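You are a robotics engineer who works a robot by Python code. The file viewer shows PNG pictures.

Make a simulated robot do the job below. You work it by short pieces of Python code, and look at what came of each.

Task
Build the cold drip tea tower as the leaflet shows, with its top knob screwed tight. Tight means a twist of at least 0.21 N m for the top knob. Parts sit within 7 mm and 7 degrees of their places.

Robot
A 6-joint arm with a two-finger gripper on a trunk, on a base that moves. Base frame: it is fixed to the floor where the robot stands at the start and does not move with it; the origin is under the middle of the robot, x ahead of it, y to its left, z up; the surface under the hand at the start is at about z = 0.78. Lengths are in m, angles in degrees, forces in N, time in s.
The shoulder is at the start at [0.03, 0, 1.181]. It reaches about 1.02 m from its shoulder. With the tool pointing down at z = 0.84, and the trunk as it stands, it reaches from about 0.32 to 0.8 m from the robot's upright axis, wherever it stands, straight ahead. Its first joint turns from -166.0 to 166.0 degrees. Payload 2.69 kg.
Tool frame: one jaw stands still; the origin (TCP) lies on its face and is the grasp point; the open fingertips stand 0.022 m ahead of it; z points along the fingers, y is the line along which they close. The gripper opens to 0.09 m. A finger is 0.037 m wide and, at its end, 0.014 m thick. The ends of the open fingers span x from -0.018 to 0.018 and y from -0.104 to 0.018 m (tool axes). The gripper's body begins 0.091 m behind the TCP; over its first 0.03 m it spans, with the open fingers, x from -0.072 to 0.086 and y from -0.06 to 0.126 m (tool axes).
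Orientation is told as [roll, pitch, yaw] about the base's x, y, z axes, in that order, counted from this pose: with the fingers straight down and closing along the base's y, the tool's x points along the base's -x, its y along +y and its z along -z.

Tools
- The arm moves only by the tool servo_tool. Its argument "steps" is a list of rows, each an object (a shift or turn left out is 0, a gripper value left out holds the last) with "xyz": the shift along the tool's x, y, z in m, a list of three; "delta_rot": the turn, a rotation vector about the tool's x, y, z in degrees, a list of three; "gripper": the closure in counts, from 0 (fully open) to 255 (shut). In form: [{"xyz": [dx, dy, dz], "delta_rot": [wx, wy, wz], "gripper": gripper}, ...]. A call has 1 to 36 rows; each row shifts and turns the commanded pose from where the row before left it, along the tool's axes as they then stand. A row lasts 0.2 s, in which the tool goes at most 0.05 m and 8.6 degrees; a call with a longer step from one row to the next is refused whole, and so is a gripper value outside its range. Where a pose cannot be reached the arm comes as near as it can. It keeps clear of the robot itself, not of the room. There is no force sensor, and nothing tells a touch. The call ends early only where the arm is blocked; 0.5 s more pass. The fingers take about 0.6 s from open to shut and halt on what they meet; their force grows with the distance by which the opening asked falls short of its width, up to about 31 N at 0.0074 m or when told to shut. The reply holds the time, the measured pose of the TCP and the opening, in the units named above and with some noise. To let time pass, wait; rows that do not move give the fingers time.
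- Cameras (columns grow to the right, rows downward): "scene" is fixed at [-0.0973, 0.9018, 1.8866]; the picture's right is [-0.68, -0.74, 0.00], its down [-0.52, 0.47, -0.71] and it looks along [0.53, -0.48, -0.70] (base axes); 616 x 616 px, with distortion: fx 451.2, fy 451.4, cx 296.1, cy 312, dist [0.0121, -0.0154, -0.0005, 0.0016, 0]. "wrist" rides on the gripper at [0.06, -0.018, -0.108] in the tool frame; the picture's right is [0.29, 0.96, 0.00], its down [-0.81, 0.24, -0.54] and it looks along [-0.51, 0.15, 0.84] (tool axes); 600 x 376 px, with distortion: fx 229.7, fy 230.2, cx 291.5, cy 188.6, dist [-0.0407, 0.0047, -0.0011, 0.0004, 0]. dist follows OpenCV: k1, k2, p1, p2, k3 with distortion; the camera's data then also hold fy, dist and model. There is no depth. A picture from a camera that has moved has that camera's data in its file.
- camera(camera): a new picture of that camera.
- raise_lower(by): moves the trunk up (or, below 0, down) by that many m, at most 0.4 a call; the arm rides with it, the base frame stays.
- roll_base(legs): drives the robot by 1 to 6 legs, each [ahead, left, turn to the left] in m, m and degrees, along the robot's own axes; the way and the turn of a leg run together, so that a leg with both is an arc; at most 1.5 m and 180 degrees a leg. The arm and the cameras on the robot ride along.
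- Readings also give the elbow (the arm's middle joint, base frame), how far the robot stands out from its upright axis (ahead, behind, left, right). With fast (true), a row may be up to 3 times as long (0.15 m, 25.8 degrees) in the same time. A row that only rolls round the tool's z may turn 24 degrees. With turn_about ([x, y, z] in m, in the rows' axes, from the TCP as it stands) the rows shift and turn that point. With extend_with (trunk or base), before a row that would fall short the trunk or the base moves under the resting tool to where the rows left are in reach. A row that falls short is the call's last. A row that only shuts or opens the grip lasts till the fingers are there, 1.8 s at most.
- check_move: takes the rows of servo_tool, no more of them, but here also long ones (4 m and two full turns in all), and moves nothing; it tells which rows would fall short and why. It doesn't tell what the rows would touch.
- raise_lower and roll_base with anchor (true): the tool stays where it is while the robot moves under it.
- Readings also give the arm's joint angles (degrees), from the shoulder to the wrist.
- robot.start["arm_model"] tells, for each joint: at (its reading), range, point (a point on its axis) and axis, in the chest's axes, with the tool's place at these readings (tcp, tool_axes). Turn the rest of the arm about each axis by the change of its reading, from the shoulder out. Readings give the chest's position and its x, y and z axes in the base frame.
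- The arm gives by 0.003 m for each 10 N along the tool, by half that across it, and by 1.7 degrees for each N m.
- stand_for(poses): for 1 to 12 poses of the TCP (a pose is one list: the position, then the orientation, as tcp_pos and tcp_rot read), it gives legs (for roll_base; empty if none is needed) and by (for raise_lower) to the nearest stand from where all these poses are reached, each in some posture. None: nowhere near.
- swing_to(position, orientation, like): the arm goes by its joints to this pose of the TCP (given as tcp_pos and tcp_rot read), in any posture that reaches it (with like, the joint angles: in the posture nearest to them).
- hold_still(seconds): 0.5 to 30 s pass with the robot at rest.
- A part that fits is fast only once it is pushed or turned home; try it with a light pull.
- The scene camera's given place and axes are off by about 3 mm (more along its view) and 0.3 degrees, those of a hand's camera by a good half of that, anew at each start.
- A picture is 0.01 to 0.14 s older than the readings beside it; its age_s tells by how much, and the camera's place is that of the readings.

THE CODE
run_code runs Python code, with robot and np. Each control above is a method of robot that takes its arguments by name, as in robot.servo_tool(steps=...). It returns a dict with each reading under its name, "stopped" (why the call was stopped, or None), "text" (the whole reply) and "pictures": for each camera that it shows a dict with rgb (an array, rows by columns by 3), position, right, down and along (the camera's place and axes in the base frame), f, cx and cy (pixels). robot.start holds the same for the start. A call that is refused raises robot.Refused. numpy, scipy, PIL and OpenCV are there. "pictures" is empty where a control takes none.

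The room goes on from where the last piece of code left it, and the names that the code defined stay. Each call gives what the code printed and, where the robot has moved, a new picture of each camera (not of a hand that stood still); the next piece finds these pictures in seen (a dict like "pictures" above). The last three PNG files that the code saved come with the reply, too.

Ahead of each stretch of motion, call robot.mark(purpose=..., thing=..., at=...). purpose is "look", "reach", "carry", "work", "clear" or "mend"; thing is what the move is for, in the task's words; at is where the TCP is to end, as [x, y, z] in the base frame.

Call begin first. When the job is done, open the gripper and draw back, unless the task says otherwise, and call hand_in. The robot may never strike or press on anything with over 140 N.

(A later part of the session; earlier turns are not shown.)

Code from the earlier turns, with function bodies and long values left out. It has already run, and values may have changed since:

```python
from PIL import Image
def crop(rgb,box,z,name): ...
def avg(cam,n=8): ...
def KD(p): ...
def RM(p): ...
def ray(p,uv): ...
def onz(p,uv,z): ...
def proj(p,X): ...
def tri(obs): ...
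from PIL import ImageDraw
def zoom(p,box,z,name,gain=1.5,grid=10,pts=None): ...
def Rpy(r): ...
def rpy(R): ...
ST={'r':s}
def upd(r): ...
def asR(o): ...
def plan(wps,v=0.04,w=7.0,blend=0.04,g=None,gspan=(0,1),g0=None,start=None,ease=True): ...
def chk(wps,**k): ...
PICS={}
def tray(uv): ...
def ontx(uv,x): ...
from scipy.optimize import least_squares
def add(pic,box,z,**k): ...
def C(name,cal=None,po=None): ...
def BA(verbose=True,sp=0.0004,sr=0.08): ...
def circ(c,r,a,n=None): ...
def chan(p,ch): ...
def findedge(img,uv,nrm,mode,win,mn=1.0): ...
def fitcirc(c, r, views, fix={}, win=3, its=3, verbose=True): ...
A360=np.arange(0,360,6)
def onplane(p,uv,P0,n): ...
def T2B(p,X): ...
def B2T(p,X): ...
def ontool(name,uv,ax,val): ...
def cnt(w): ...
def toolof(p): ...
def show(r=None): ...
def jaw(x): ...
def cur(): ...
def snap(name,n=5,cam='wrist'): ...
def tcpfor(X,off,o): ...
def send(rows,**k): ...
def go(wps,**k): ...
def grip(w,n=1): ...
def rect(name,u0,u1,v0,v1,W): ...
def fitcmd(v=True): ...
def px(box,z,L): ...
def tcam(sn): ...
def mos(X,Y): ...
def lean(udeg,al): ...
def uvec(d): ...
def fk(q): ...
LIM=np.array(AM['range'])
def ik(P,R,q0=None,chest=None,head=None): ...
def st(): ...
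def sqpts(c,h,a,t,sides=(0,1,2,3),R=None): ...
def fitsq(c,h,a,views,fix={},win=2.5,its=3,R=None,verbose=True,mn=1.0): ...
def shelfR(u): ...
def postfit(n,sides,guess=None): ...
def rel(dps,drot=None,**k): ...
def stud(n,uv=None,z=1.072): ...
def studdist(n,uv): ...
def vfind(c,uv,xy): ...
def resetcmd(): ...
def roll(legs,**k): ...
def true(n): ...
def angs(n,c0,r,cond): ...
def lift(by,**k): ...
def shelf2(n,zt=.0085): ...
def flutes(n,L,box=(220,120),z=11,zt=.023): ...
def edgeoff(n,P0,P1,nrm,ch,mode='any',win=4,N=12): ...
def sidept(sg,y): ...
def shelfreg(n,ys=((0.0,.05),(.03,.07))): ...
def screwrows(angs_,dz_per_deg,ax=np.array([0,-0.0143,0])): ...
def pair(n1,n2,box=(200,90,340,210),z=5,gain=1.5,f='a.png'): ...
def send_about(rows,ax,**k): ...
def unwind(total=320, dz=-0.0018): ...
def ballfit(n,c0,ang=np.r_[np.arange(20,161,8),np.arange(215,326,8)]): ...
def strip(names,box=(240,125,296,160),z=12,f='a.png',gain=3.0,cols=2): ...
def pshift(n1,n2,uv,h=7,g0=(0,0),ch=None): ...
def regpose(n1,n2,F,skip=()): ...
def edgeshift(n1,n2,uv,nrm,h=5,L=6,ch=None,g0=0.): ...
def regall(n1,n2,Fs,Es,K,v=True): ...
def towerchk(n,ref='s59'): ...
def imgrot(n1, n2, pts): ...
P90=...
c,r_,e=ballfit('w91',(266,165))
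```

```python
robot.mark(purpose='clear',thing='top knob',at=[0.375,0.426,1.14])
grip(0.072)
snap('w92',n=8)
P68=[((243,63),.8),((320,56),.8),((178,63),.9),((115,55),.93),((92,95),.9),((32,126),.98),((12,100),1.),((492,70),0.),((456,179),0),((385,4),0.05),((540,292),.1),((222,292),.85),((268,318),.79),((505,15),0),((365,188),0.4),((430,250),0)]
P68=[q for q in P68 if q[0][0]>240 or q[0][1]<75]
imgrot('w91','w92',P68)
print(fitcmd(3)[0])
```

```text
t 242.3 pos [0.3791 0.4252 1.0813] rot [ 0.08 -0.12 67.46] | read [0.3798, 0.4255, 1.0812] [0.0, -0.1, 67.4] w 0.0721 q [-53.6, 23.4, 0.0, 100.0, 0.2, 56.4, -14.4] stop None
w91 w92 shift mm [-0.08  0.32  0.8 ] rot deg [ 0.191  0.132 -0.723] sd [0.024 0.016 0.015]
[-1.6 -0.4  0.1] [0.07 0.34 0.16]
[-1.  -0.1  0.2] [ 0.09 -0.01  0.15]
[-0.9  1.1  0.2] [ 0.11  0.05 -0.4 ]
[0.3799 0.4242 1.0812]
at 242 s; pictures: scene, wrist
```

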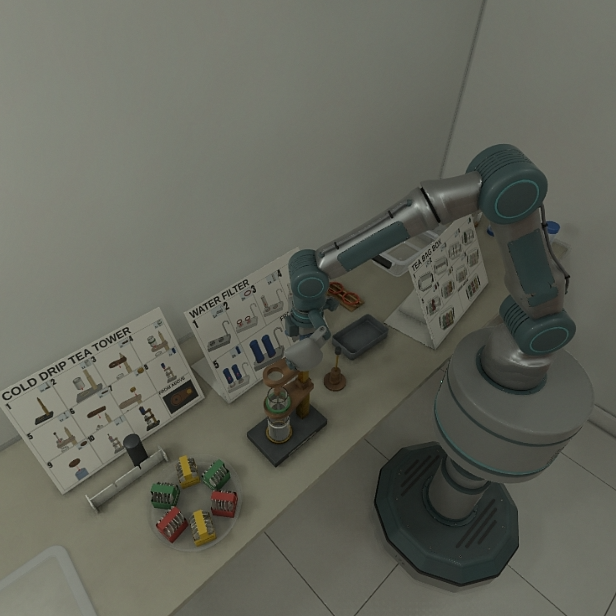

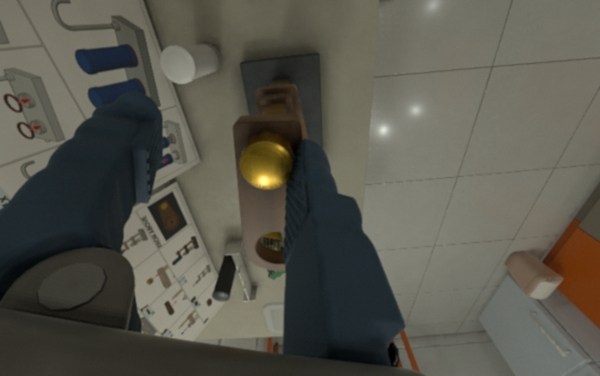

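```python
def best_views(X,k=6):
    out=[]
    for n,p in PICS.items():
        try:
            c=C(n)
        except Exception as e: continue
        d=np.array(X)-c['position']; z=d@c['along']
        if z<=0.03: continue
        uv=proj(c,X).ravel(); H,W=p['rgb'].shape[:2]
        if 10<uv[0]<W-10 and 10<uv[1]<H-10 and np.degrees(np.arccos(z/np.linalg.norm(d)))<62: out.append((z/(1 if p['cam']=='wrist' else 2),n,uv.round(0),np.linalg.norm(d)))
    out.sort(key=lambda t:t[0]); return out[:k]
bv=best_views([0.776,-0.754,0.85],40); print([(n,tuple(uv),round(d,2)) for z,n,uv,d in bv])
ims=[]
for z,n,uv,d in bv[:18]:
    u,v=uv.astype(int); a=zoom(PICS[n],(u-35,v-35,u+35,v+35),3.3,'a.png',gain=1.5,grid=0); ImageDraw.Draw(a).text((3,3),n,fill='red'); ims.append(a)
W,H=ims[0].size; im=Image.new('RGB',(W*6,H*3))
for i,a in enumerate(ims): im.paste(a,(W*(i%6),H*(i//6)))
im.save('a.png')
bl=best_views([0.66,0.85,0.92],12); print([(n,tuple(uv),round(d,2)) for z,n,uv,d in bl])
zoom(PICS['w82'],(390,130,600,350),5,'b.png',gain=1.5,grid=0)
zoom(PICS['s0'],(0,300,220,500),6,'c.png',gain=1.5,grid=0)
```

```text
[('w29', (np.float64(145.0), np.float64(337.0)), np.float64(0.49)), ('w14', (np.float64(51.0), np.float64(237.0)), np.float64(0.55)), ('w26', (np.float64(156.0), np.float64(309.0)), np.float64(0.51)), ('w0', (np.float64(30.0), np.float64(243.0)), np.float64(0.76)), ('s1', (np.float64(436.0), np.float64(196.0)), np.float64(2.14)), ('s0', (np.float64(436.0), np.float64(196.0)), np.float64(2.14)), ('s2', (np.float64(436.0), np.float64(196.0)), np.float64(2.14)), ('s3', (np.float64(436.0), np.float64(196.0)), np.float64(2.14)), ('s5', (np.float64(436.0), np.float64(196.0)), np.float64(2.14)), ('s11', (np.float64(436.0), np.float64(196.0)), np.float64(2.14)), ('s13', (np.float64(436.0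), np.float64(196.0)), np.float64(2.14)), ('s14', (np.float64(436.0), np.float64(196.0)), np.float64(2.14)), ('s15', (np.float64(436.0), np.float64(196.0)), np.float64(2.14)), ('s19', (np.float64(436.0), np.float64(196.0)), np.float64(2.14)), ('s22', (np.float64(436.0), np.float64(196.0)), np.float64(2.14)), ('s24', (np.float64(436.0), np.float64(196.0)), np.float64(2.14)), ('s30', (np.float64(436.0), np.float64(196.0)), np.float64(2.14)), ('s33', (np.float64(436.0), np.float64(196.0)), np.float64(2.14)), ('s34', (np.float64(436.0), np.float64(196.0)), np.float64(2.14)), ('s42', (np.float64(436.0), np.float64(196.0)), np.float64(2.14)), ('s51', (np.float64(436.0), np.float64(196.0)), np.float64(2.14)), ('s57', (np.float64(436.0), np.float64(196.0)), np.float64(2.14)), ('s59', (np.float64(436.0), np.float64(196.0)), np.float64(2.14)), ('s63', (np.float64(436.0), np.float64(196.0)), np.float64(2.14)), ('s66', (np.float64(436.0), np.float64(196.0)), np.float64(2.14)), ('s67', (np.float64(436.0), np.float64(196.0)), np.float64(2.14)), ('s68', (np.float64(436.0), np.float64(196.0)), np.float64(2.14)), ('s70', (np.float64(436.0), np.float64(196.0)), np.float64(2.14)), ('s71', (np.float64(436.0), np.float64(196.0)), np.float64(2.14)), ('s73', (np.float64(436.0), np.float64(196.0)), np.float64(2.14)), ('s74', (np.float64(436.0), np.float64(196.0)), np.float64(2.14)), ('s75', (np.float64(436.0), np.float64(196.0)), np.float64(2.14)), ('s76', (np.float64(436.0), np.float64(196.0)), np.float64(2.14)), ('s77', (np.float64(436.0), np.float64(196.0)), np.float64(2.14)), ('s78', (np.float64(436.0), np.float64(196.0)), np.float64(2.14)), ('s79', (np.float64(436.0), np.float64(196.0)), np.float64(2.14)), ('s81', (np.float64(436.0), np.float64(196.0)), np.float64(2.14)), ('s82', (np.float64(436.0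), np.float64(196.0)), np.float64(2.14)), ('s83', (np.float64(436.0), np.float64(196.0)), np.float64(2.14)), ('s84', (np.float64(436.0), np.float64(196.0)), np.float64(2.14))]
[('w50', (np.float64(55.0), np.float64(265.0)), np.float64(0.58)), ('w49', (np.float64(58.0), np.float64(260.0)), np.float64(0.59)), ('w24', (np.float64(467.0), np.float64(350.0)), np.float64(0.58)), ('w48', (np.float64(65.0), np.float64(255.0)), np.float64(0.59)), ('w81', (np.float64(511.0), np.float64(259.0)), np.float64(0.6)), ('w47', (np.float64(71.0), np.float64(247.0)), np.float64(0.6)), ('w25', (np.float64(530.0), np.float64(357.0)), np.float64(0.7)), ('w32', (np.float64(240.0), np.float64(349.0)), np.float64(0.54)), ('w41', (np.float64(250.0), np.float64(348.0)), np.float64(0.54)), ('w31', (np.float64(241.0), np.float64(341.0)), np.float64(0.54)), ('w89', (np.float64(93.0), np.float64(282.0)), np.float64(0.62)), ('w90', (np.float64(93.0), np.float64(282.0)), np.float64(0.62))]
at 242 s; pictures: a.png, b.png, c.png
```

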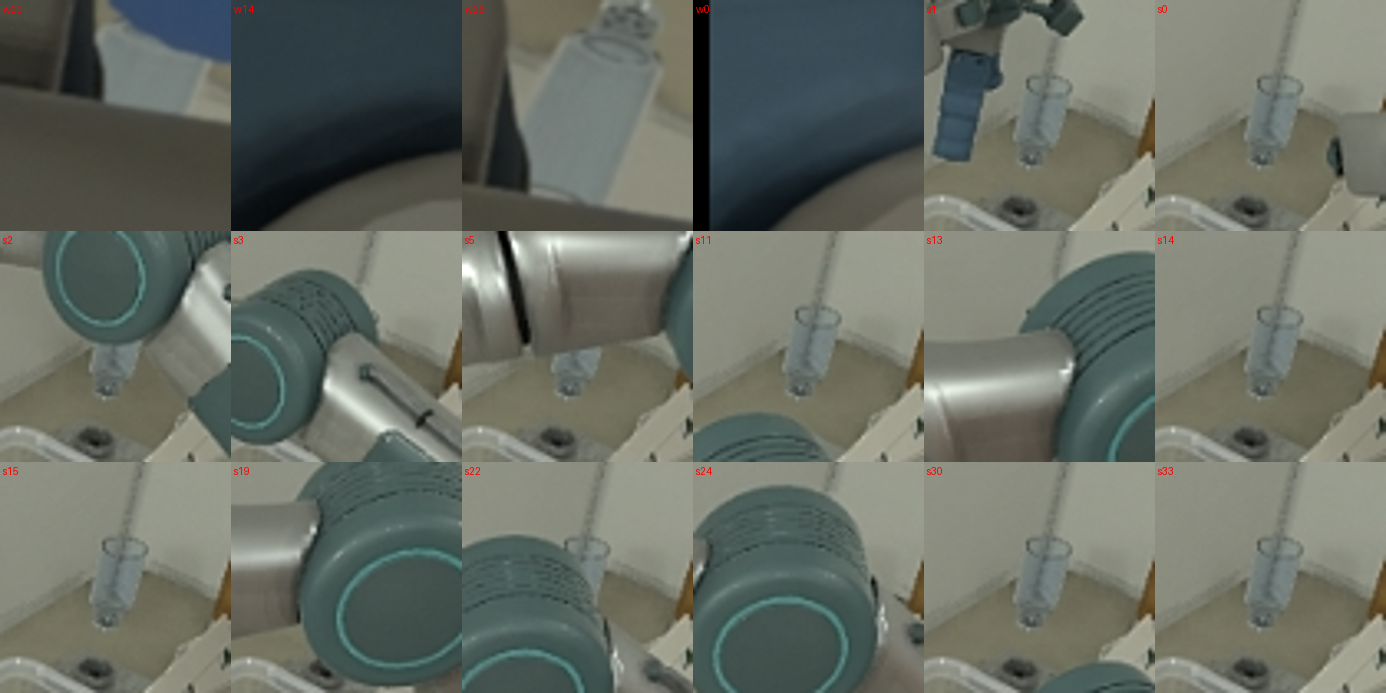

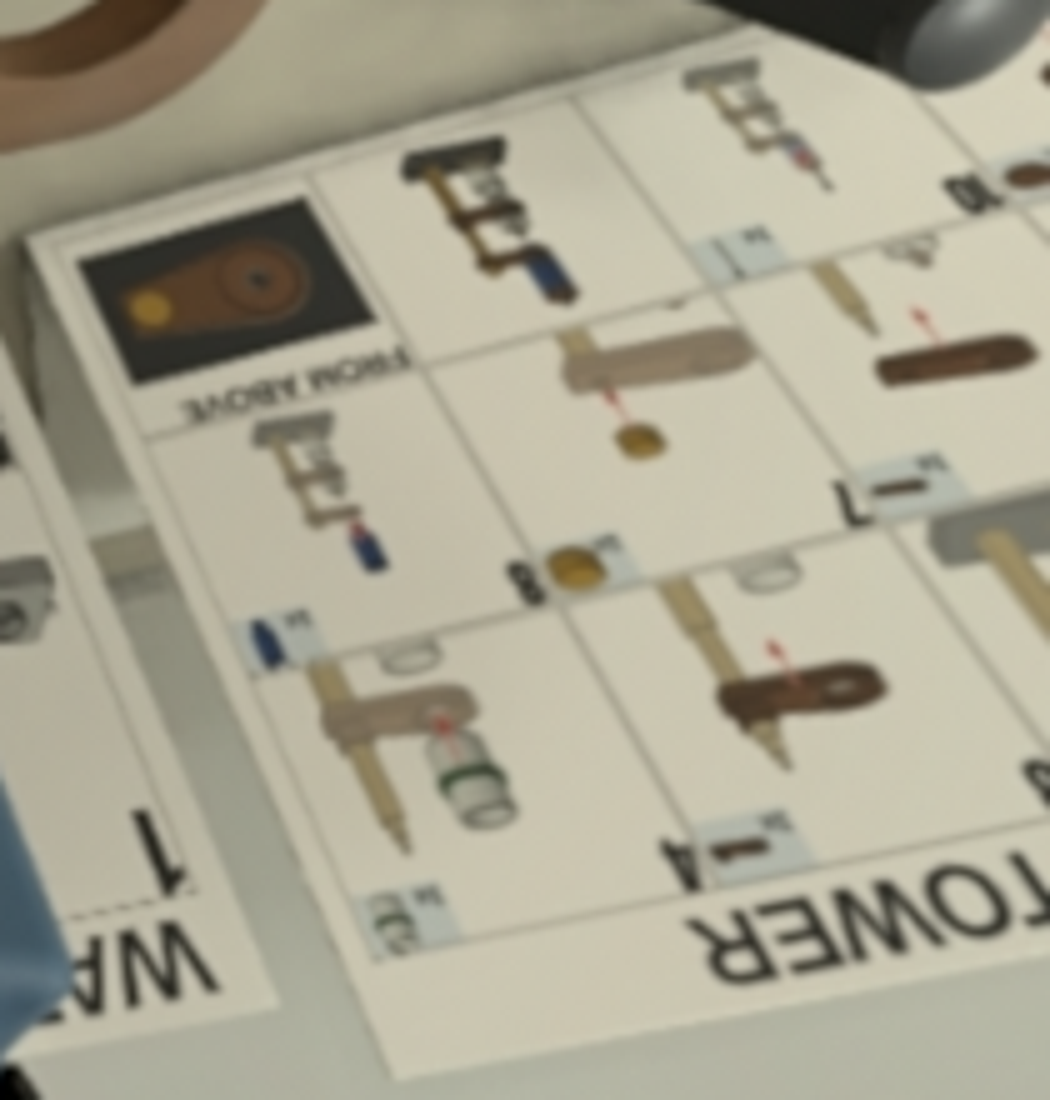

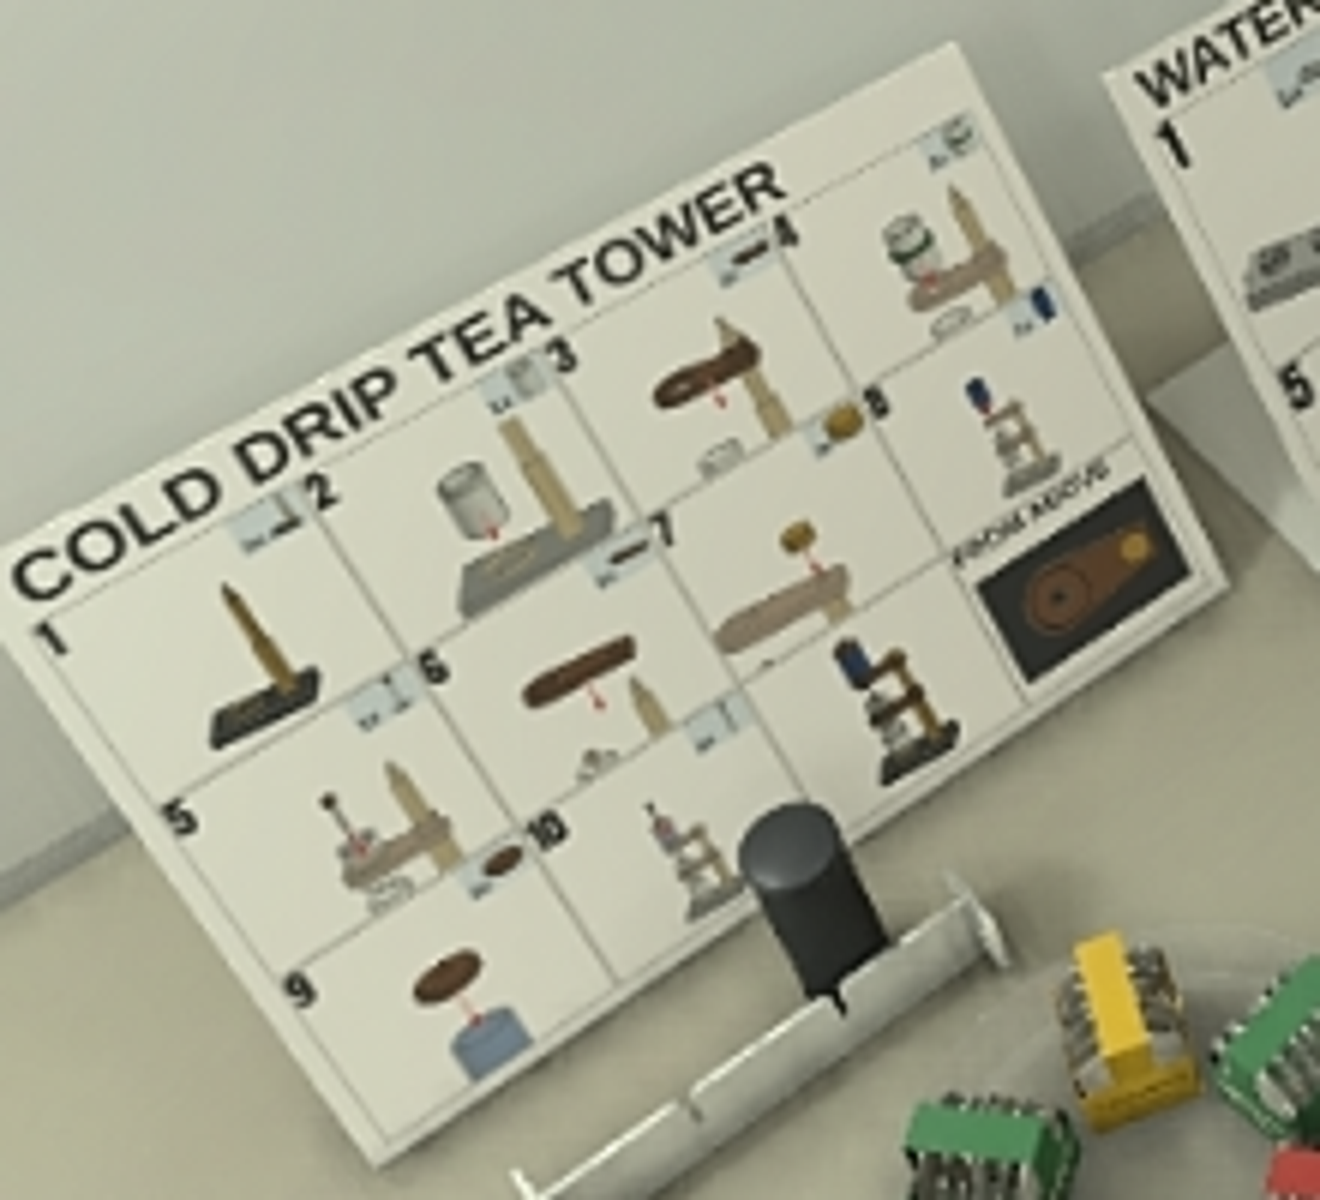

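```python
r=ST['r']; print({k:r[k] for k in r if k not in('pictures','text')})
for P,o in (([0.758,-0.736,0.885],[0,0,45]),([0.762,-0.137,0.803],[0,0,45]),([0.42,0.26,0.93],[0,0,45]),([0.39,0.508,1.30],[0,0,45])):
    print(P,robot.stand_for(poses=[list(P)+o])['text'])
```

```text
{'stopped': None, 't': 242.3, 'tcp_pos': [0.3798, 0.4255, 1.0812], 'tcp_rot': [0.0, -0.1, 67.4], 'grip_width': 0.0721, 'joint angles': [-53.6, 23.4, 0.0, 100.0, 0.2, 56.4, -14.4], 'elbow': [0.1769, 0.1536, 1.4972], "joints allow a turn about the tool's z of": [180.0, -150.0], 'trunk travel left (down, up)': [-0.207, 0.333], 'robot x, y, heading': [0.0273, -0.0011, -0.4], 'stands out': [0.437, 0.27, 0.564, 0.27], 'chest position': [0.0307, -0.002, 1.1373], 'chest axes': [[1.0, -0.0071, -0.0015], [0.007, 1.0, -0.0025], [0.0016, 0.0025, 1.0]]}
[0.758, -0.736, 0.885] legs: [[0.075, -0.6, 0.0]]
by: 0.1
[0.762, -0.137, 0.803] legs: [[0.075, -0.075, 0.0]]
by: 0.1
[0.42, 0.26, 0.93] legs: []
by: 0.0
[0.39, 0.508, 1.3] legs: [[0.0, 0.075, 0.0]]
by: 0.1
at 242 s; pictures: scene, wrist
```

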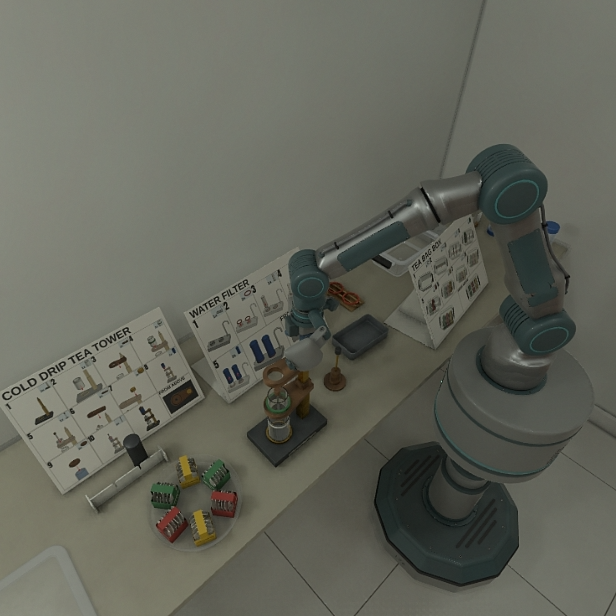

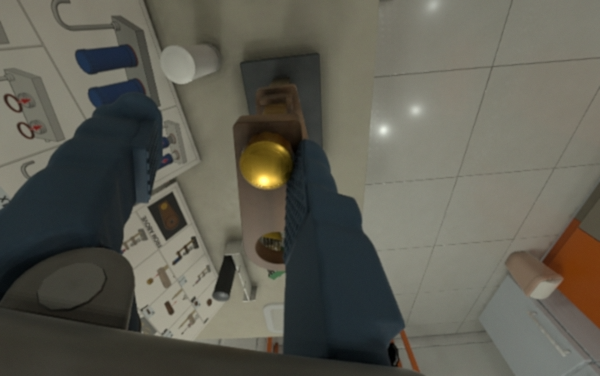

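```python
q0=[10,50,0,40,0,80,-30]
for chz in (1.137,1.19,1.237):
    print('chest z',chz)
    for nm,b,P in (('tank',(0.03,-0.58),[0.758,-0.736,0.88]),('tank',(0.045,-0.58),[0.758,-0.736,0.88]),('tank+',(0.045,-0.58),[0.75,-0.728,0.99]),('tank++',(0.045,-0.58),[0.69,-0.70,1.12]),('tankcarry',(0.045,-0.58),[0.60,-0.55,1.19]),('lid',(0.045,0.0),[0.762,-0.137,0.803]),('lid',(0.045,0.03),[0.762,-0.137,0.803]),('lid+',(0.045,0.03),[0.74,-0.12,0.95]),('ndl',(0.045,0.03),[0.39,0.508,1.30]),('ndl',(0.045,0.0),[0.39,0.508,1.30])):
        q,ok,_=ik(P,[0,0,45],q0 if P[1]<0 else [-53,23,0,90,0,60,5],chest=[b[0],b[1],chz],head=0); print('  ',nm,b,P,q,ok)
print(LIM)
zoom(PICS['s91'],(400,130,616,620),3,'a.png',gain=1.5,grid=50)
```

```text
chest z 1.137
   tank (0.03, -0.58) [0.758, -0.736, 0.88] [ 12.7  63.4   0.   59.    0.1  57.7 -57.7] True
   tank (0.045, -0.58) [0.758, -0.736, 0.88] [ 13.   61.    0.   64.1   0.1  55.  -58. ] True
   tank+ (0.045, -0.58) [0.75, -0.728, 0.99] [ 12.5  51.4   0.   65.4   0.1  63.3 -57.5] True
   tank++ (0.045, -0.58) [0.69, -0.7, 1.12] [ 11.2  34.8   0.   75.2   0.1  70.1 -56.2] True
   tankcarry (0.045, -0.58) [0.6, -0.55, 1.19] [ -3.   17.8   0.   91.2   0.1  71.1 -42. ] True
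   lid (0.045, 0.0) [0.762, -0.137, 0.803] [ 11.4  68.2   0.   62.    0.1  49.9 -56.4] True
   lid (0.045, 0.03) [0.762, -0.137, 0.803] [ 13.7  69.3   0.   59.7   0.1  51.1 -58.8] True
   lid+ (0.045, 0.03) [0.74, -0.12, 0.95] [ 12.8  52.6   0.   69.6   0.1  57.9 -57.8] True
   ndl (0.045, 0.03) [0.39, 0.508, 1.3] [-56.3  23.6   0.   65.7   0.1  90.7  11.3] True
   ndl (0.045, 0.0) [0.39, 0.508, 1.3] [-57.9  28.1   0.   58.5   0.1  93.3  12.9] True
chest z 1.19
   tank (0.03, -0.58) [0.758, -0.736, 0.88] [ 12.7  68.2   0.   57.8   0.1  54.1 -57.7] True
   tank (0.045, -0.58) [0.758, -0.736, 0.88] [ 13.   65.9   0.   62.9   0.1  51.3 -58. ] True
   tank+ (0.045, -0.58) [0.75, -0.728, 0.99] [ 12.5  55.    0.   67.    0.1  58.2 -57.5] True
   tank++ (0.045, -0.58) [0.69, -0.7, 1.12] [ 11.2  37.3   0.   79.4   0.1  63.4 -56.2] True
   tankcarry (0.045, -0.58) [0.6, -0.55, 1.19] [ -3.   19.9   0.   96.5   0.1  63.6 -42. ] True
   lid (0.045, 0.0) [0.762, -0.137, 0.803] [ 11.4  74.    0.   58.7   0.1  47.4 -56.4] True
   lid (0.045, 0.03) [0.762, -0.137, 0.803] [ 13.7  75.    0.   56.4   0.1  48.8 -58.8] True
   lid+ (0.045, 0.03) [0.74, -0.12, 0.95] [ 12.8  56.8   0.   70.1   0.1  53.2 -57.8] True
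   ndl (0.045, 0.03) [0.39, 0.508, 1.3] [-56.3  23.2   0.   74.4   0.1  82.5  11.3] True
   ndl (0.045, 0.0) [0.39, 0.508, 1.3] [-57.9  27.3   0.   68.    0.1  84.7  12.9] True
chest z 1.237
   tank (0.03, -0.58) [0.758, -0.736, 0.88] [ 12.7  73.    0.   55.4   0.1  51.7 -57.7] True
   tank (0.045, -0.58) [0.758, -0.736, 0.88] [ 12.9  70.7   0.   60.7   0.1  48.7 -58. ] True
   tank+ (0.045, -0.58) [0.75, -0.728, 0.99] [ 12.5  58.7   0.   67.2   0.1  54.2 -57.5] True
   tank++ (0.045, -0.58) [0.69, -0.7, 1.12] [ 11.2  40.1   0.   82.1   0.1  57.9 -56.2] True
   tankcarry (0.045, -0.58) [0.6, -0.55, 1.19] [ -3.1  22.6   0.  100.3   0.1  57.2 -42. ] True
   lid (0.045, 0.0) [0.762, -0.137, 0.803] [ 11.4  79.6   0.   54.4   0.1  46.  -56.4] True
   lid (0.045, 0.03) [0.762, -0.137, 0.803] [ 13.7  80.7   0.   51.9   0.1  47.5 -58.8] True
   lid+ (0.045, 0.03) [0.74, -0.12, 0.95] [ 12.8  61.    0.   69.6   0.1  49.6 -57.8] True
   ndl (0.045, 0.03) [0.39, 0.508, 1.3] [-56.3  23.8   0.   80.6   0.1  75.6  11.3] True
   ndl (0.045, 0.0) [0.39, 0.508, 1.3] [-57.9  27.6   0.   74.6   0.1  77.8  12.9] True
[[-164.  164.]
 [ -84.  118.]
 [   0.    0.]
 [   2.  147.]
 [-164.  164.]
 [-115.  115.]
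 [-172.  172.]]
at 242 s; pictures: a.png
```

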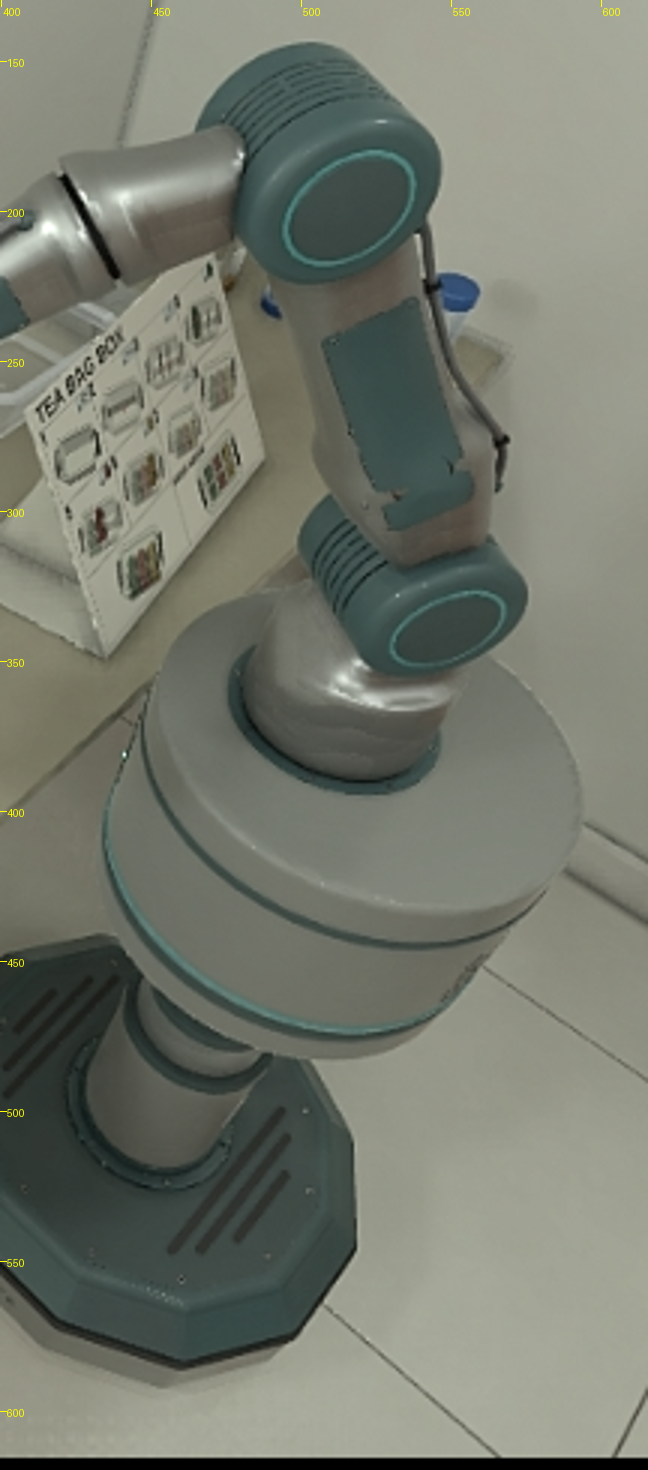

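```python
p0,R0=st()
robot.mark(purpose='clear',thing='top knob',at=[0.376,0.427,1.135])
wps=[(p0+R0@np.array([0,0.004,-0.004]),R0),(p0+R0@np.array([0,0.005,-0.05]),R0)]
rows1,poses=plan(wps+[([0.50,0.25,1.14],[0,0,58]),([0.64,0.02,1.135],[0,0,50]),([0.70,-0.18,1.125],[0,0,45])],v=0.04,blend=0.02,start=(p0,R0))
print(len(rows1),[ (a.round(3)) for a,b in poses[:5]])
print(robot.check_move(steps=rows1)['text'])
```

```text
21 [array([0.376, 0.427, 1.097]), array([0.377, 0.424, 1.124]), array([0.394, 0.399, 1.133]), array([0.417, 0.368, 1.134]), array([0.439, 0.336, 1.136])]
every row is in reach
at 242 s; pictures: scene, wrist
```

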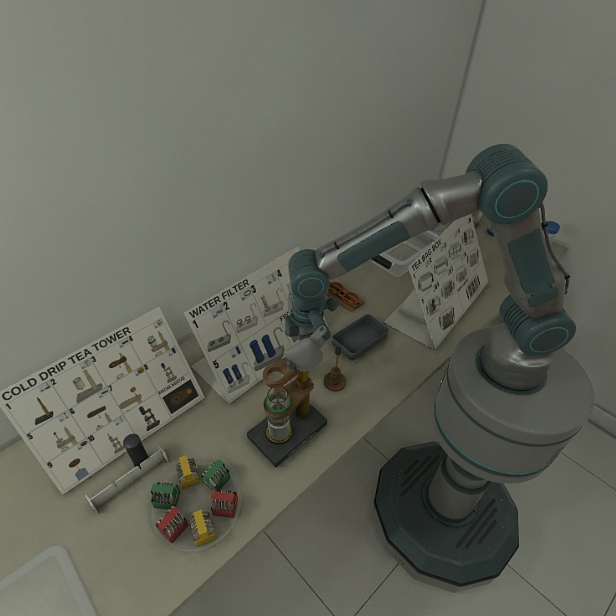

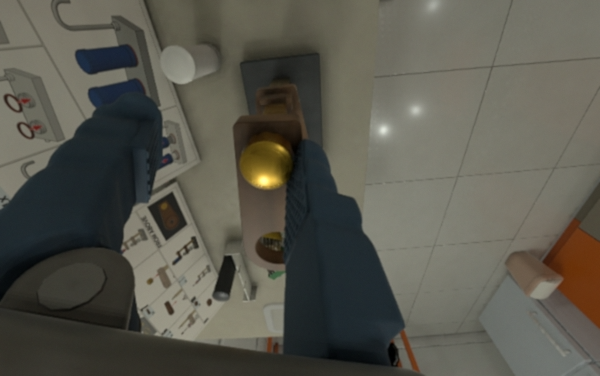

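```python
robot.mark(purpose='reach',thing='tank',at=[0.70,-0.70,1.125])
r=send(rows1); show()
snap('w93',n=6); towerchk('s93')
uv=proj(C('w93'),[0.781,-0.155,0.799]).ravel().astype(int)
zoom(PICS['w93'],(uv[0]-40,uv[1]-35,uv[0]+40,uv[1]+35),10,'a.png',gain=1.6)
zoom(PICS['s93'],(235,330,345,480),6,'b.png',gain=1.6)
```

```text
t 247.1 pos [ 0.698  -0.1841  1.1267] rot [ 0.2  -0.19 44.78] | read [0.6989, -0.184, 1.1269] [0.2, -0.2, 44.7] w 0.0721 q [15.4, 39.5, 0.0, 65.4, 0.2, 75.0, -60.6] stop None
s93 [('holelow', array([-0.75, -2.98])), ('holeL', array([-1.21, -2.25])), ('base', array([-0.01, -0.08])), ('baseR', array([-0.02, -0.01])), ('baseL', array([ 0.05, -0.06])), ('green', array([ 0.13, -0.01]))]
at 247 s; pictures: scene, wrist, a.png, b.png
```

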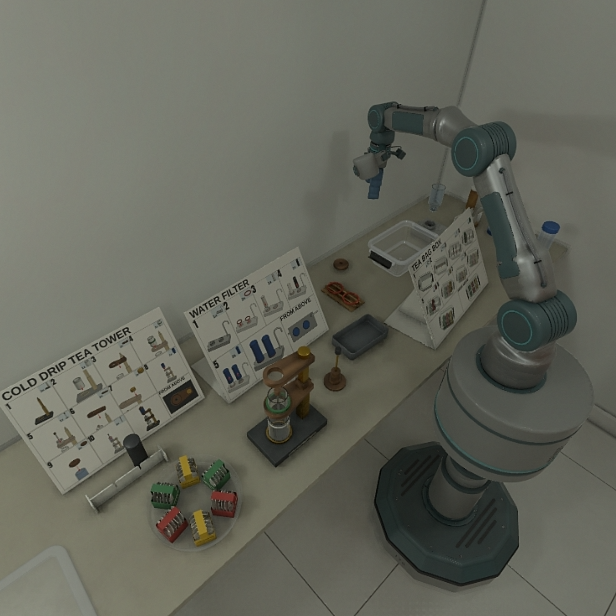

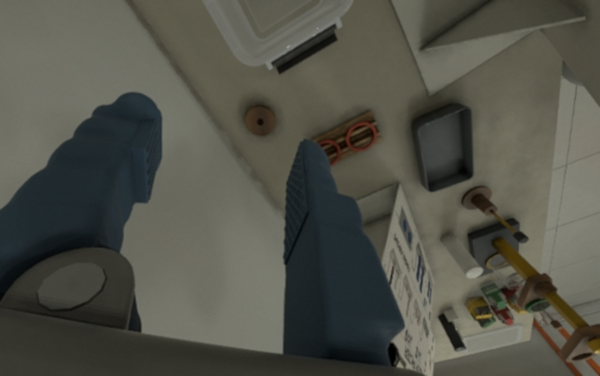

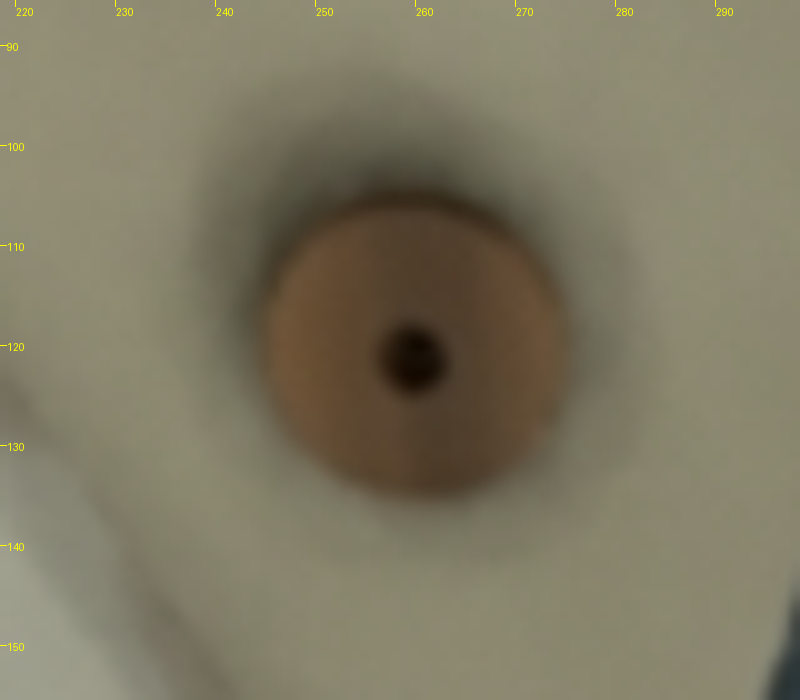

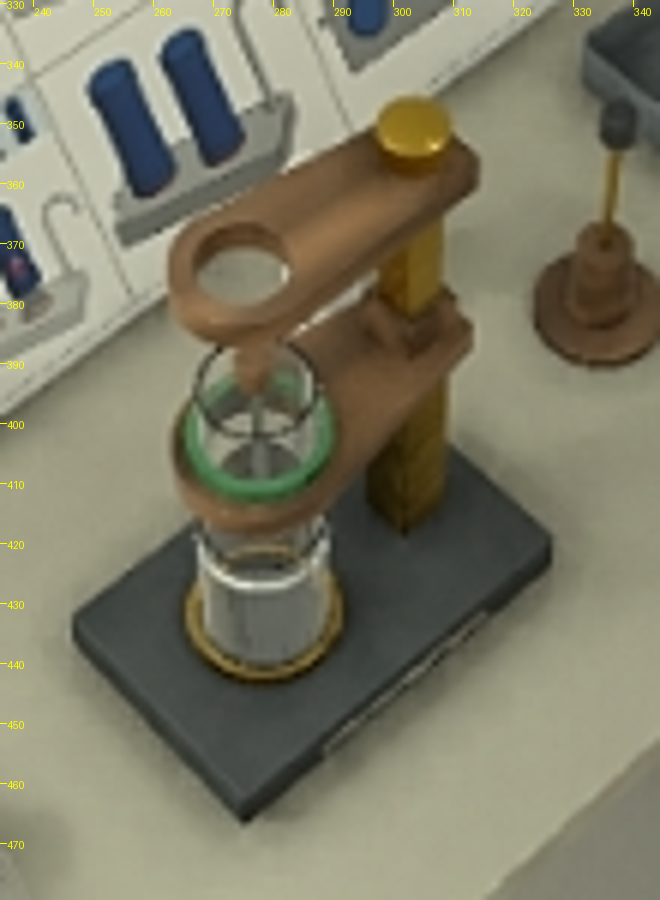

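```python
r=roll([[0.01,-0.52,0.0]])
snap('w94',n=8); snap('s94',cam='scene')
uv=proj(C('w94'),[0.776,-0.754,0.85]).ravel().astype(int); print(uv)
zoom(PICS['w94'],(uv[0]-50,uv[1]-45,uv[0]+50,uv[1]+45),10,'a.png',gain=1.6)
```

```text
t 250.4 pos [ 0.7028 -0.7076  1.1269] rot [ 0.06  0.05 44.38] | read [0.7027, -0.7079, 1.127] [0.0, 0.1, 44.3] w 0.0721 q [15.3, 39.5, 0.0, 65.5, -0.1, 74.9, -60.4] stop None
base [0.034, -0.5237, -0.8] [0.0379, -0.5245, 1.1373] [0.9999, -0.0121, -0.0037]
[235  86]
at 250 s; pictures: scene, wrist, a.png
```

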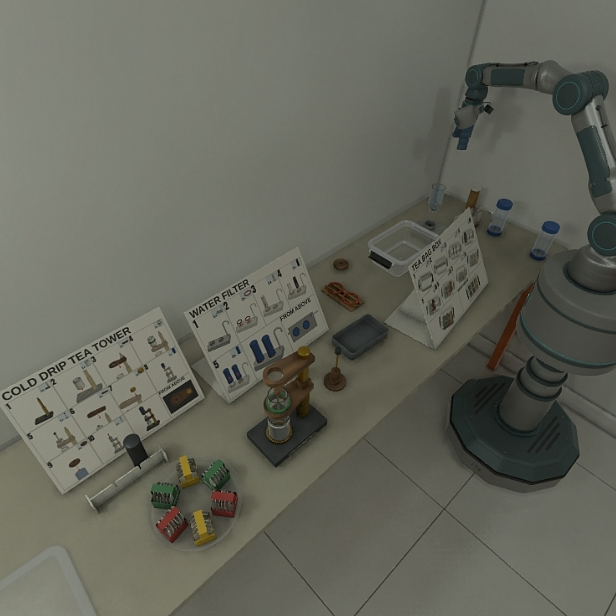

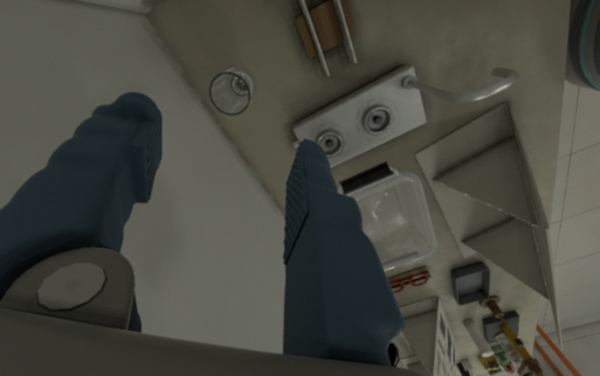

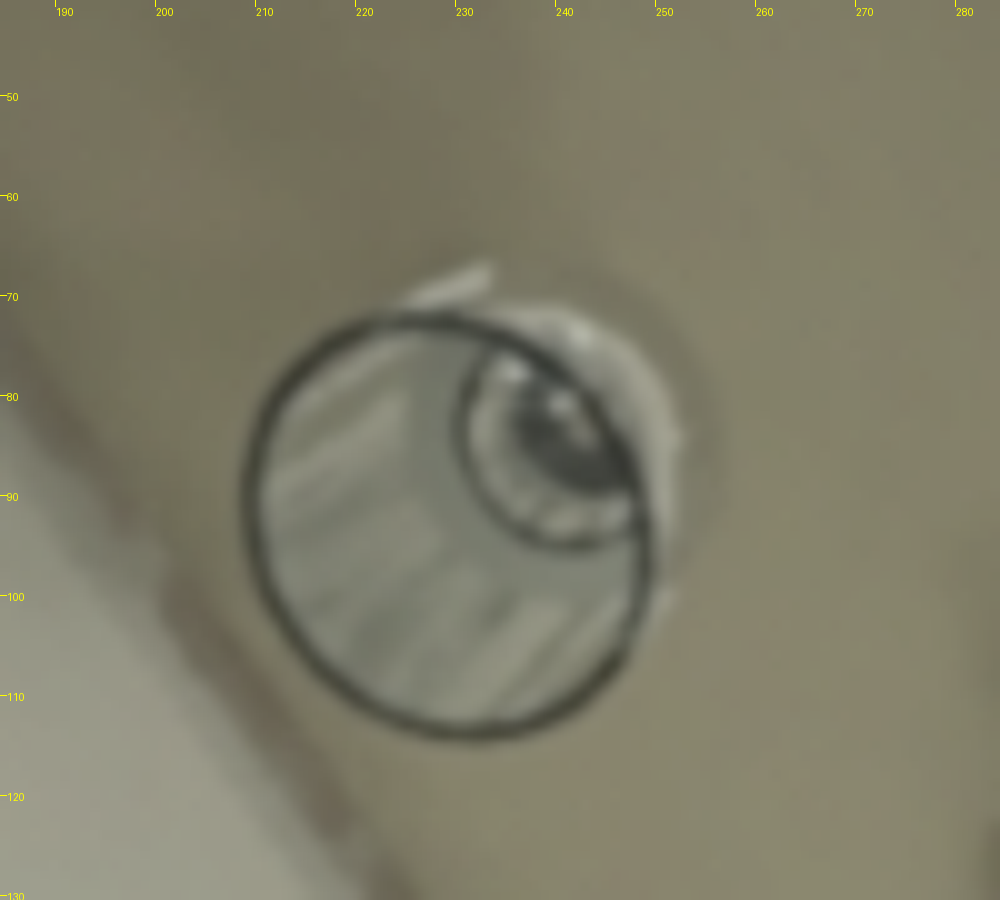

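```python
for z in (0.885,0.895,0.905):
    c=onz(C('w94'),[229.5,93.3],z).ravel(); x=fitcirc(c,0.028,[('w94','dark',A360,None)],fix={'z':z})
snap('s94',n=12,cam='scene')
x=fitcirc(onz(C('w94'),[229.5,93.3],.897).ravel(),0.028,[('w94','dark',A360,None),('s94','dark',A360,None)],win=2); TK=x
pts=np.r_[proj(C('s94'),circ(x[:3],x[3],A360)),proj(C('s94'),circ([x[0],x[1],0.781],0.0175,A360))]
zoom(PICS['s94'],(416,174,456,218),20,'a.png',gain=1.7,pts=pts)
zoom(PICS['w26'],(125,270,190,345),12,'b.png',gain=1.5,pts=np.r_[proj(C('w26'),circ(x[:3],x[3],A360)),proj(C('w26'),circ([x[0],x[1],0.781],0.0175,A360))])
```

```text
circle [ 0.7802 -0.7506  0.885   0.0282] rms 0.08 n [60]
circle [ 0.7771 -0.7509  0.895   0.0274] rms 0.09 n [60]
circle [ 0.774  -0.7513  0.905   0.0266] rms 0.08 n [60]
circle [ 0.7764 -0.751   0.8968  0.0273] rms 0.29 n [60, 60]
at 250 s; pictures: a.png, b.png
```

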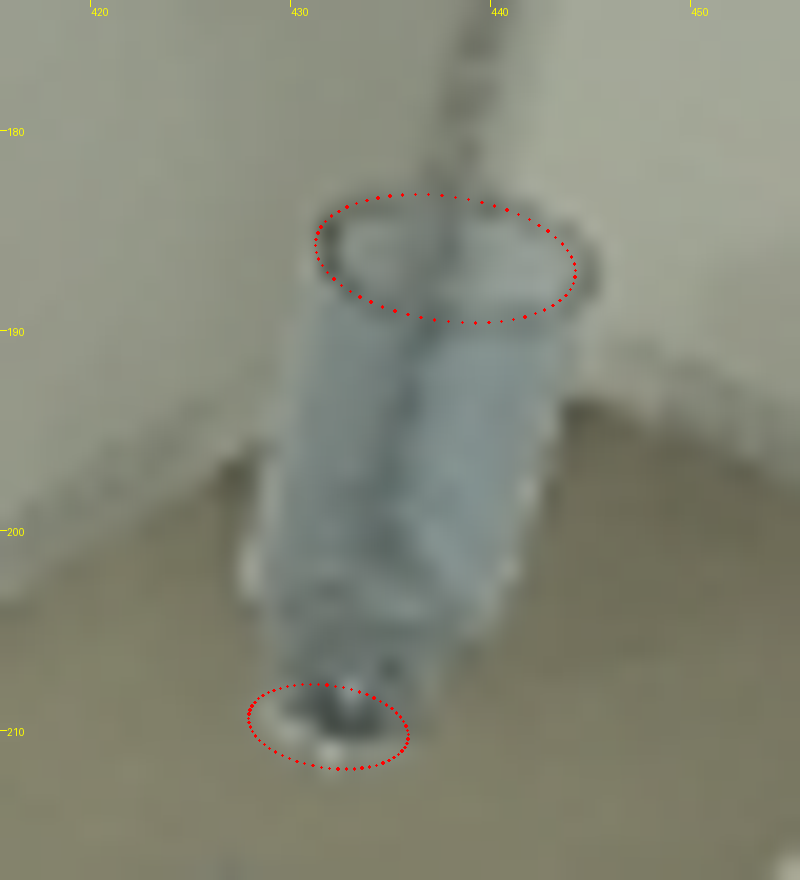

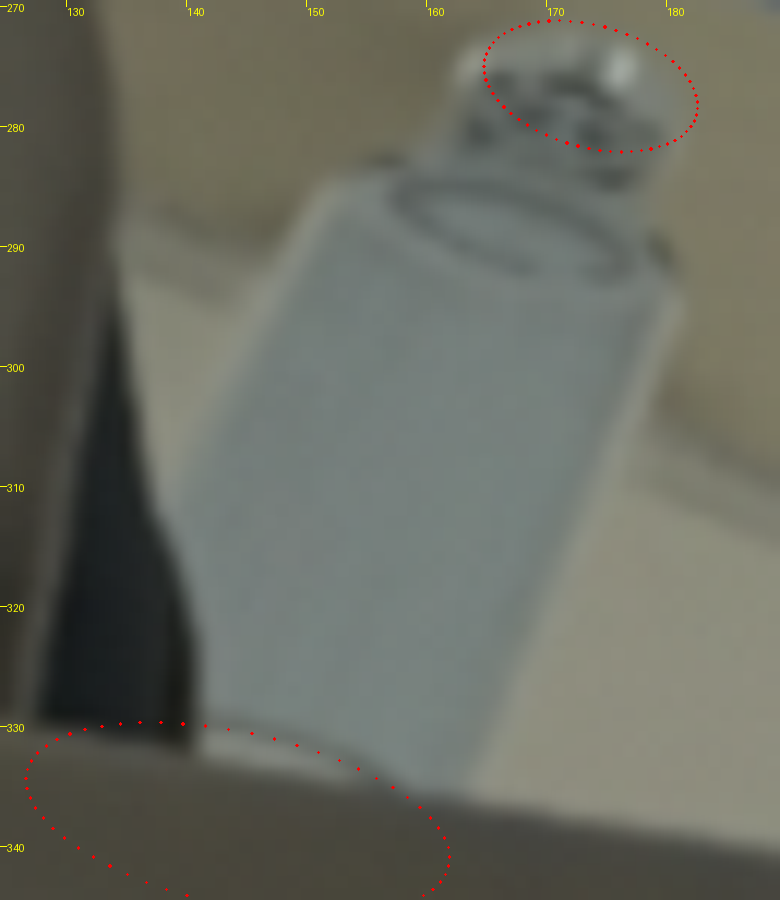

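```python
YT=uvec(135) if len(uvec(135))==3 else np.r_[uvec(135),0]
print(YT)
T=np.r_[TK[:2],0.942]+YT*0.034
robot.mark(purpose='reach',thing='tank',at=[float(T[0]),float(T[1]),0.877])
r=go([(T+[-0.003,0.002,0.05],[0,0,45]),(T,[0,0,45])],g=cnt(0.082),start=st(),v=0.035)
snap('w95',n=8)
x=fitcirc(TK[:3],0.0273,[('w95','dark',angs('w95',TK[:3],0.0273,lambda u,v:(u<283)|(v<135)),None)],fix={'r':0.0273})
x2=fitcirc(TK[:3],0.0273,[('w95','dark',angs('w95',TK[:3],0.0273,lambda u,v:(u<283)|(v<135)),None),('w94','dark',A360,None)])
print(B2T(C('w95'),x[:3]),B2T(C('w95'),x2[:3]))
zoom(PICS['w95'],(130,40,340,230),6,'a.png',gain=1.6,pts=proj(C('w95'),circ(x[:3],x[3],A360)))
print(fitcmd(2)[0])
```

```text
[-0.7071  0.7071  0.    ]
t 253.2 pos [ 0.7534 -0.7249  0.9416] rot [-0.16  0.19 44.93] | read [0.7536, -0.7249, 0.9413] [-0.2, 0.3, 44.9] w 0.0821 q [15.5, 57.6, 0.0, 60.2, -0.2, 61.9, -61.0] stop None
circle [ 0.7761 -0.7517  0.897   0.0273] rms 0.28 n [118]
circle [ 0.7771 -0.7512  0.8943  0.0277] rms 0.29 n [118, 60]
[ 0.0027 -0.0351  0.0451] [ 0.0016 -0.0354  0.0477]
[-0.5 -1.1  0.2] [0.04 0.02 0.02]
[ 0.5  1.1 -0.2] [-0.21  0.04 -0.06]
[ 0.7529 -0.726   0.9418]
at 253 s; pictures: scene, wrist, a.png
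```

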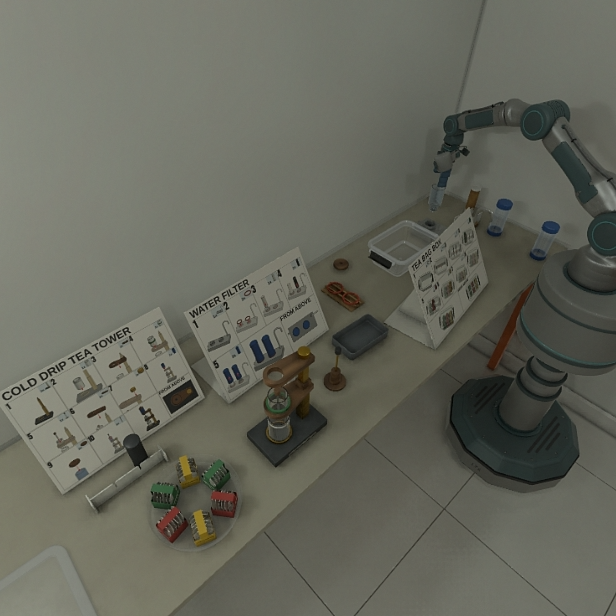

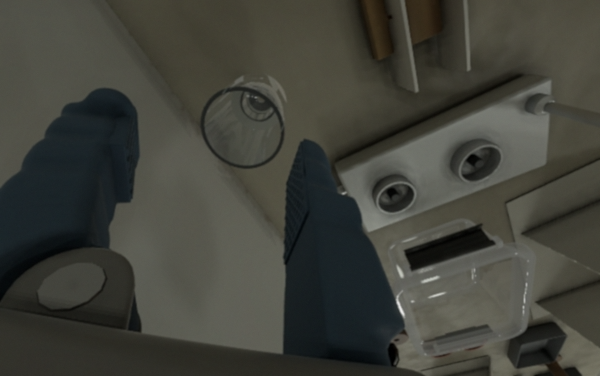

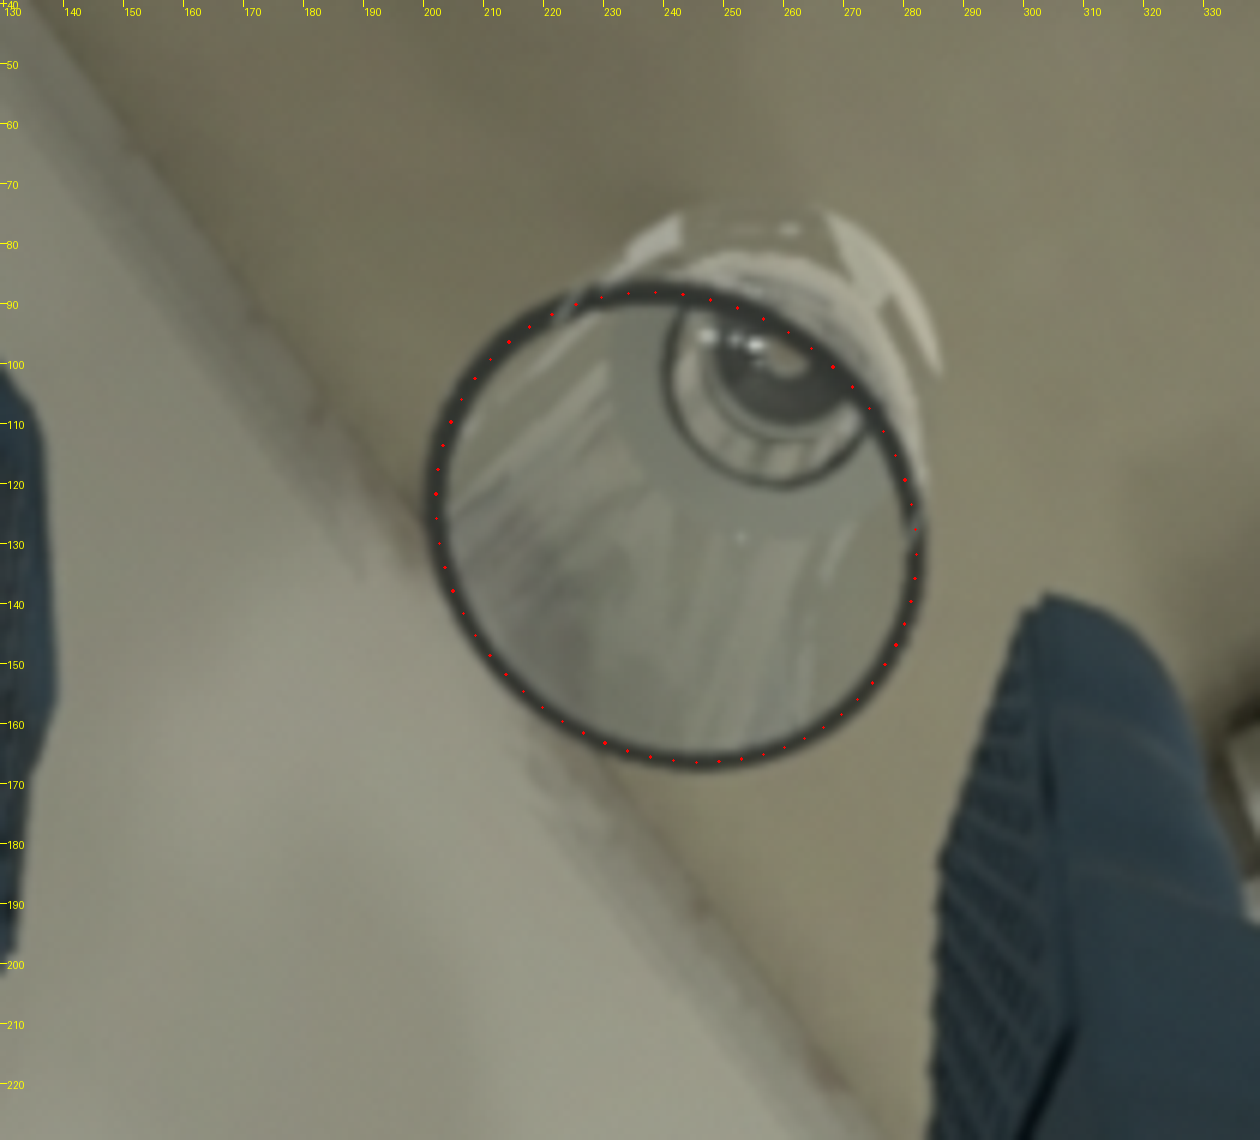

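```python
p0,R0=cur()
d=R0@np.array([0.002,-0.004,0]); d[2]=-0.0665
r=rel([[d[0]*.9,d[1]*.9,-0.02],d],v=0.018)
snap('w96',n=8)
c0=np.array([0.7768,-0.7514,0.895])
cond=lambda u,v:(u<280)&(u>165)|(v<125)&(u>165)
x=fitcirc(c0,0.0275,[('w96','dark',angs('w96',c0,0.0275,cond),None)],fix={'r':0.0275},win=5)
x2=fitcirc(c0,0.0275,[('w96','dark',angs('w96',c0,0.0275,cond),None),('w95','dark',A360,None),('w94','dark',A360,None)],win=5)
print(B2T(C('w96'),x[:3]),B2T(C('w96'),x2[:3]))
zoom(PICS['w96'],(100,70,340,290),5,'a.png',gain=1.8,pts=proj(C('w96'),circ(x[:3],x[3],A360)))
print(fitcmd(2)[0])
```

```text
t 254.7 pos [ 0.7538 -0.7299  0.8752] rot [-0.13  0.22 44.9 ] | read [0.7538, -0.7299, 0.8745] [-0.1, 0.3, 44.9] w 0.0821 q [15.8, 63.1, 0.0, 59.6, -0.3, 57.0, -61.3] stop None
circle [ 0.7745 -0.7528  0.8972  0.0275] rms 0.44 n [95]
circle [ 0.7771 -0.7509  0.894   0.0277] rms 0.42 n [95, 60, 60]
[ 0.0016 -0.031  -0.0212] [-0.0016 -0.0314 -0.018 ]
[ 0.7  1.  -0.1] [-0.14  0.   -0.03]
[-0.3  0.1 -0.1] [-0.14  0.04 -0.06]
[ 0.7541 -0.73    0.8753]
at 255 s; pictures: scene, wrist, a.png
```

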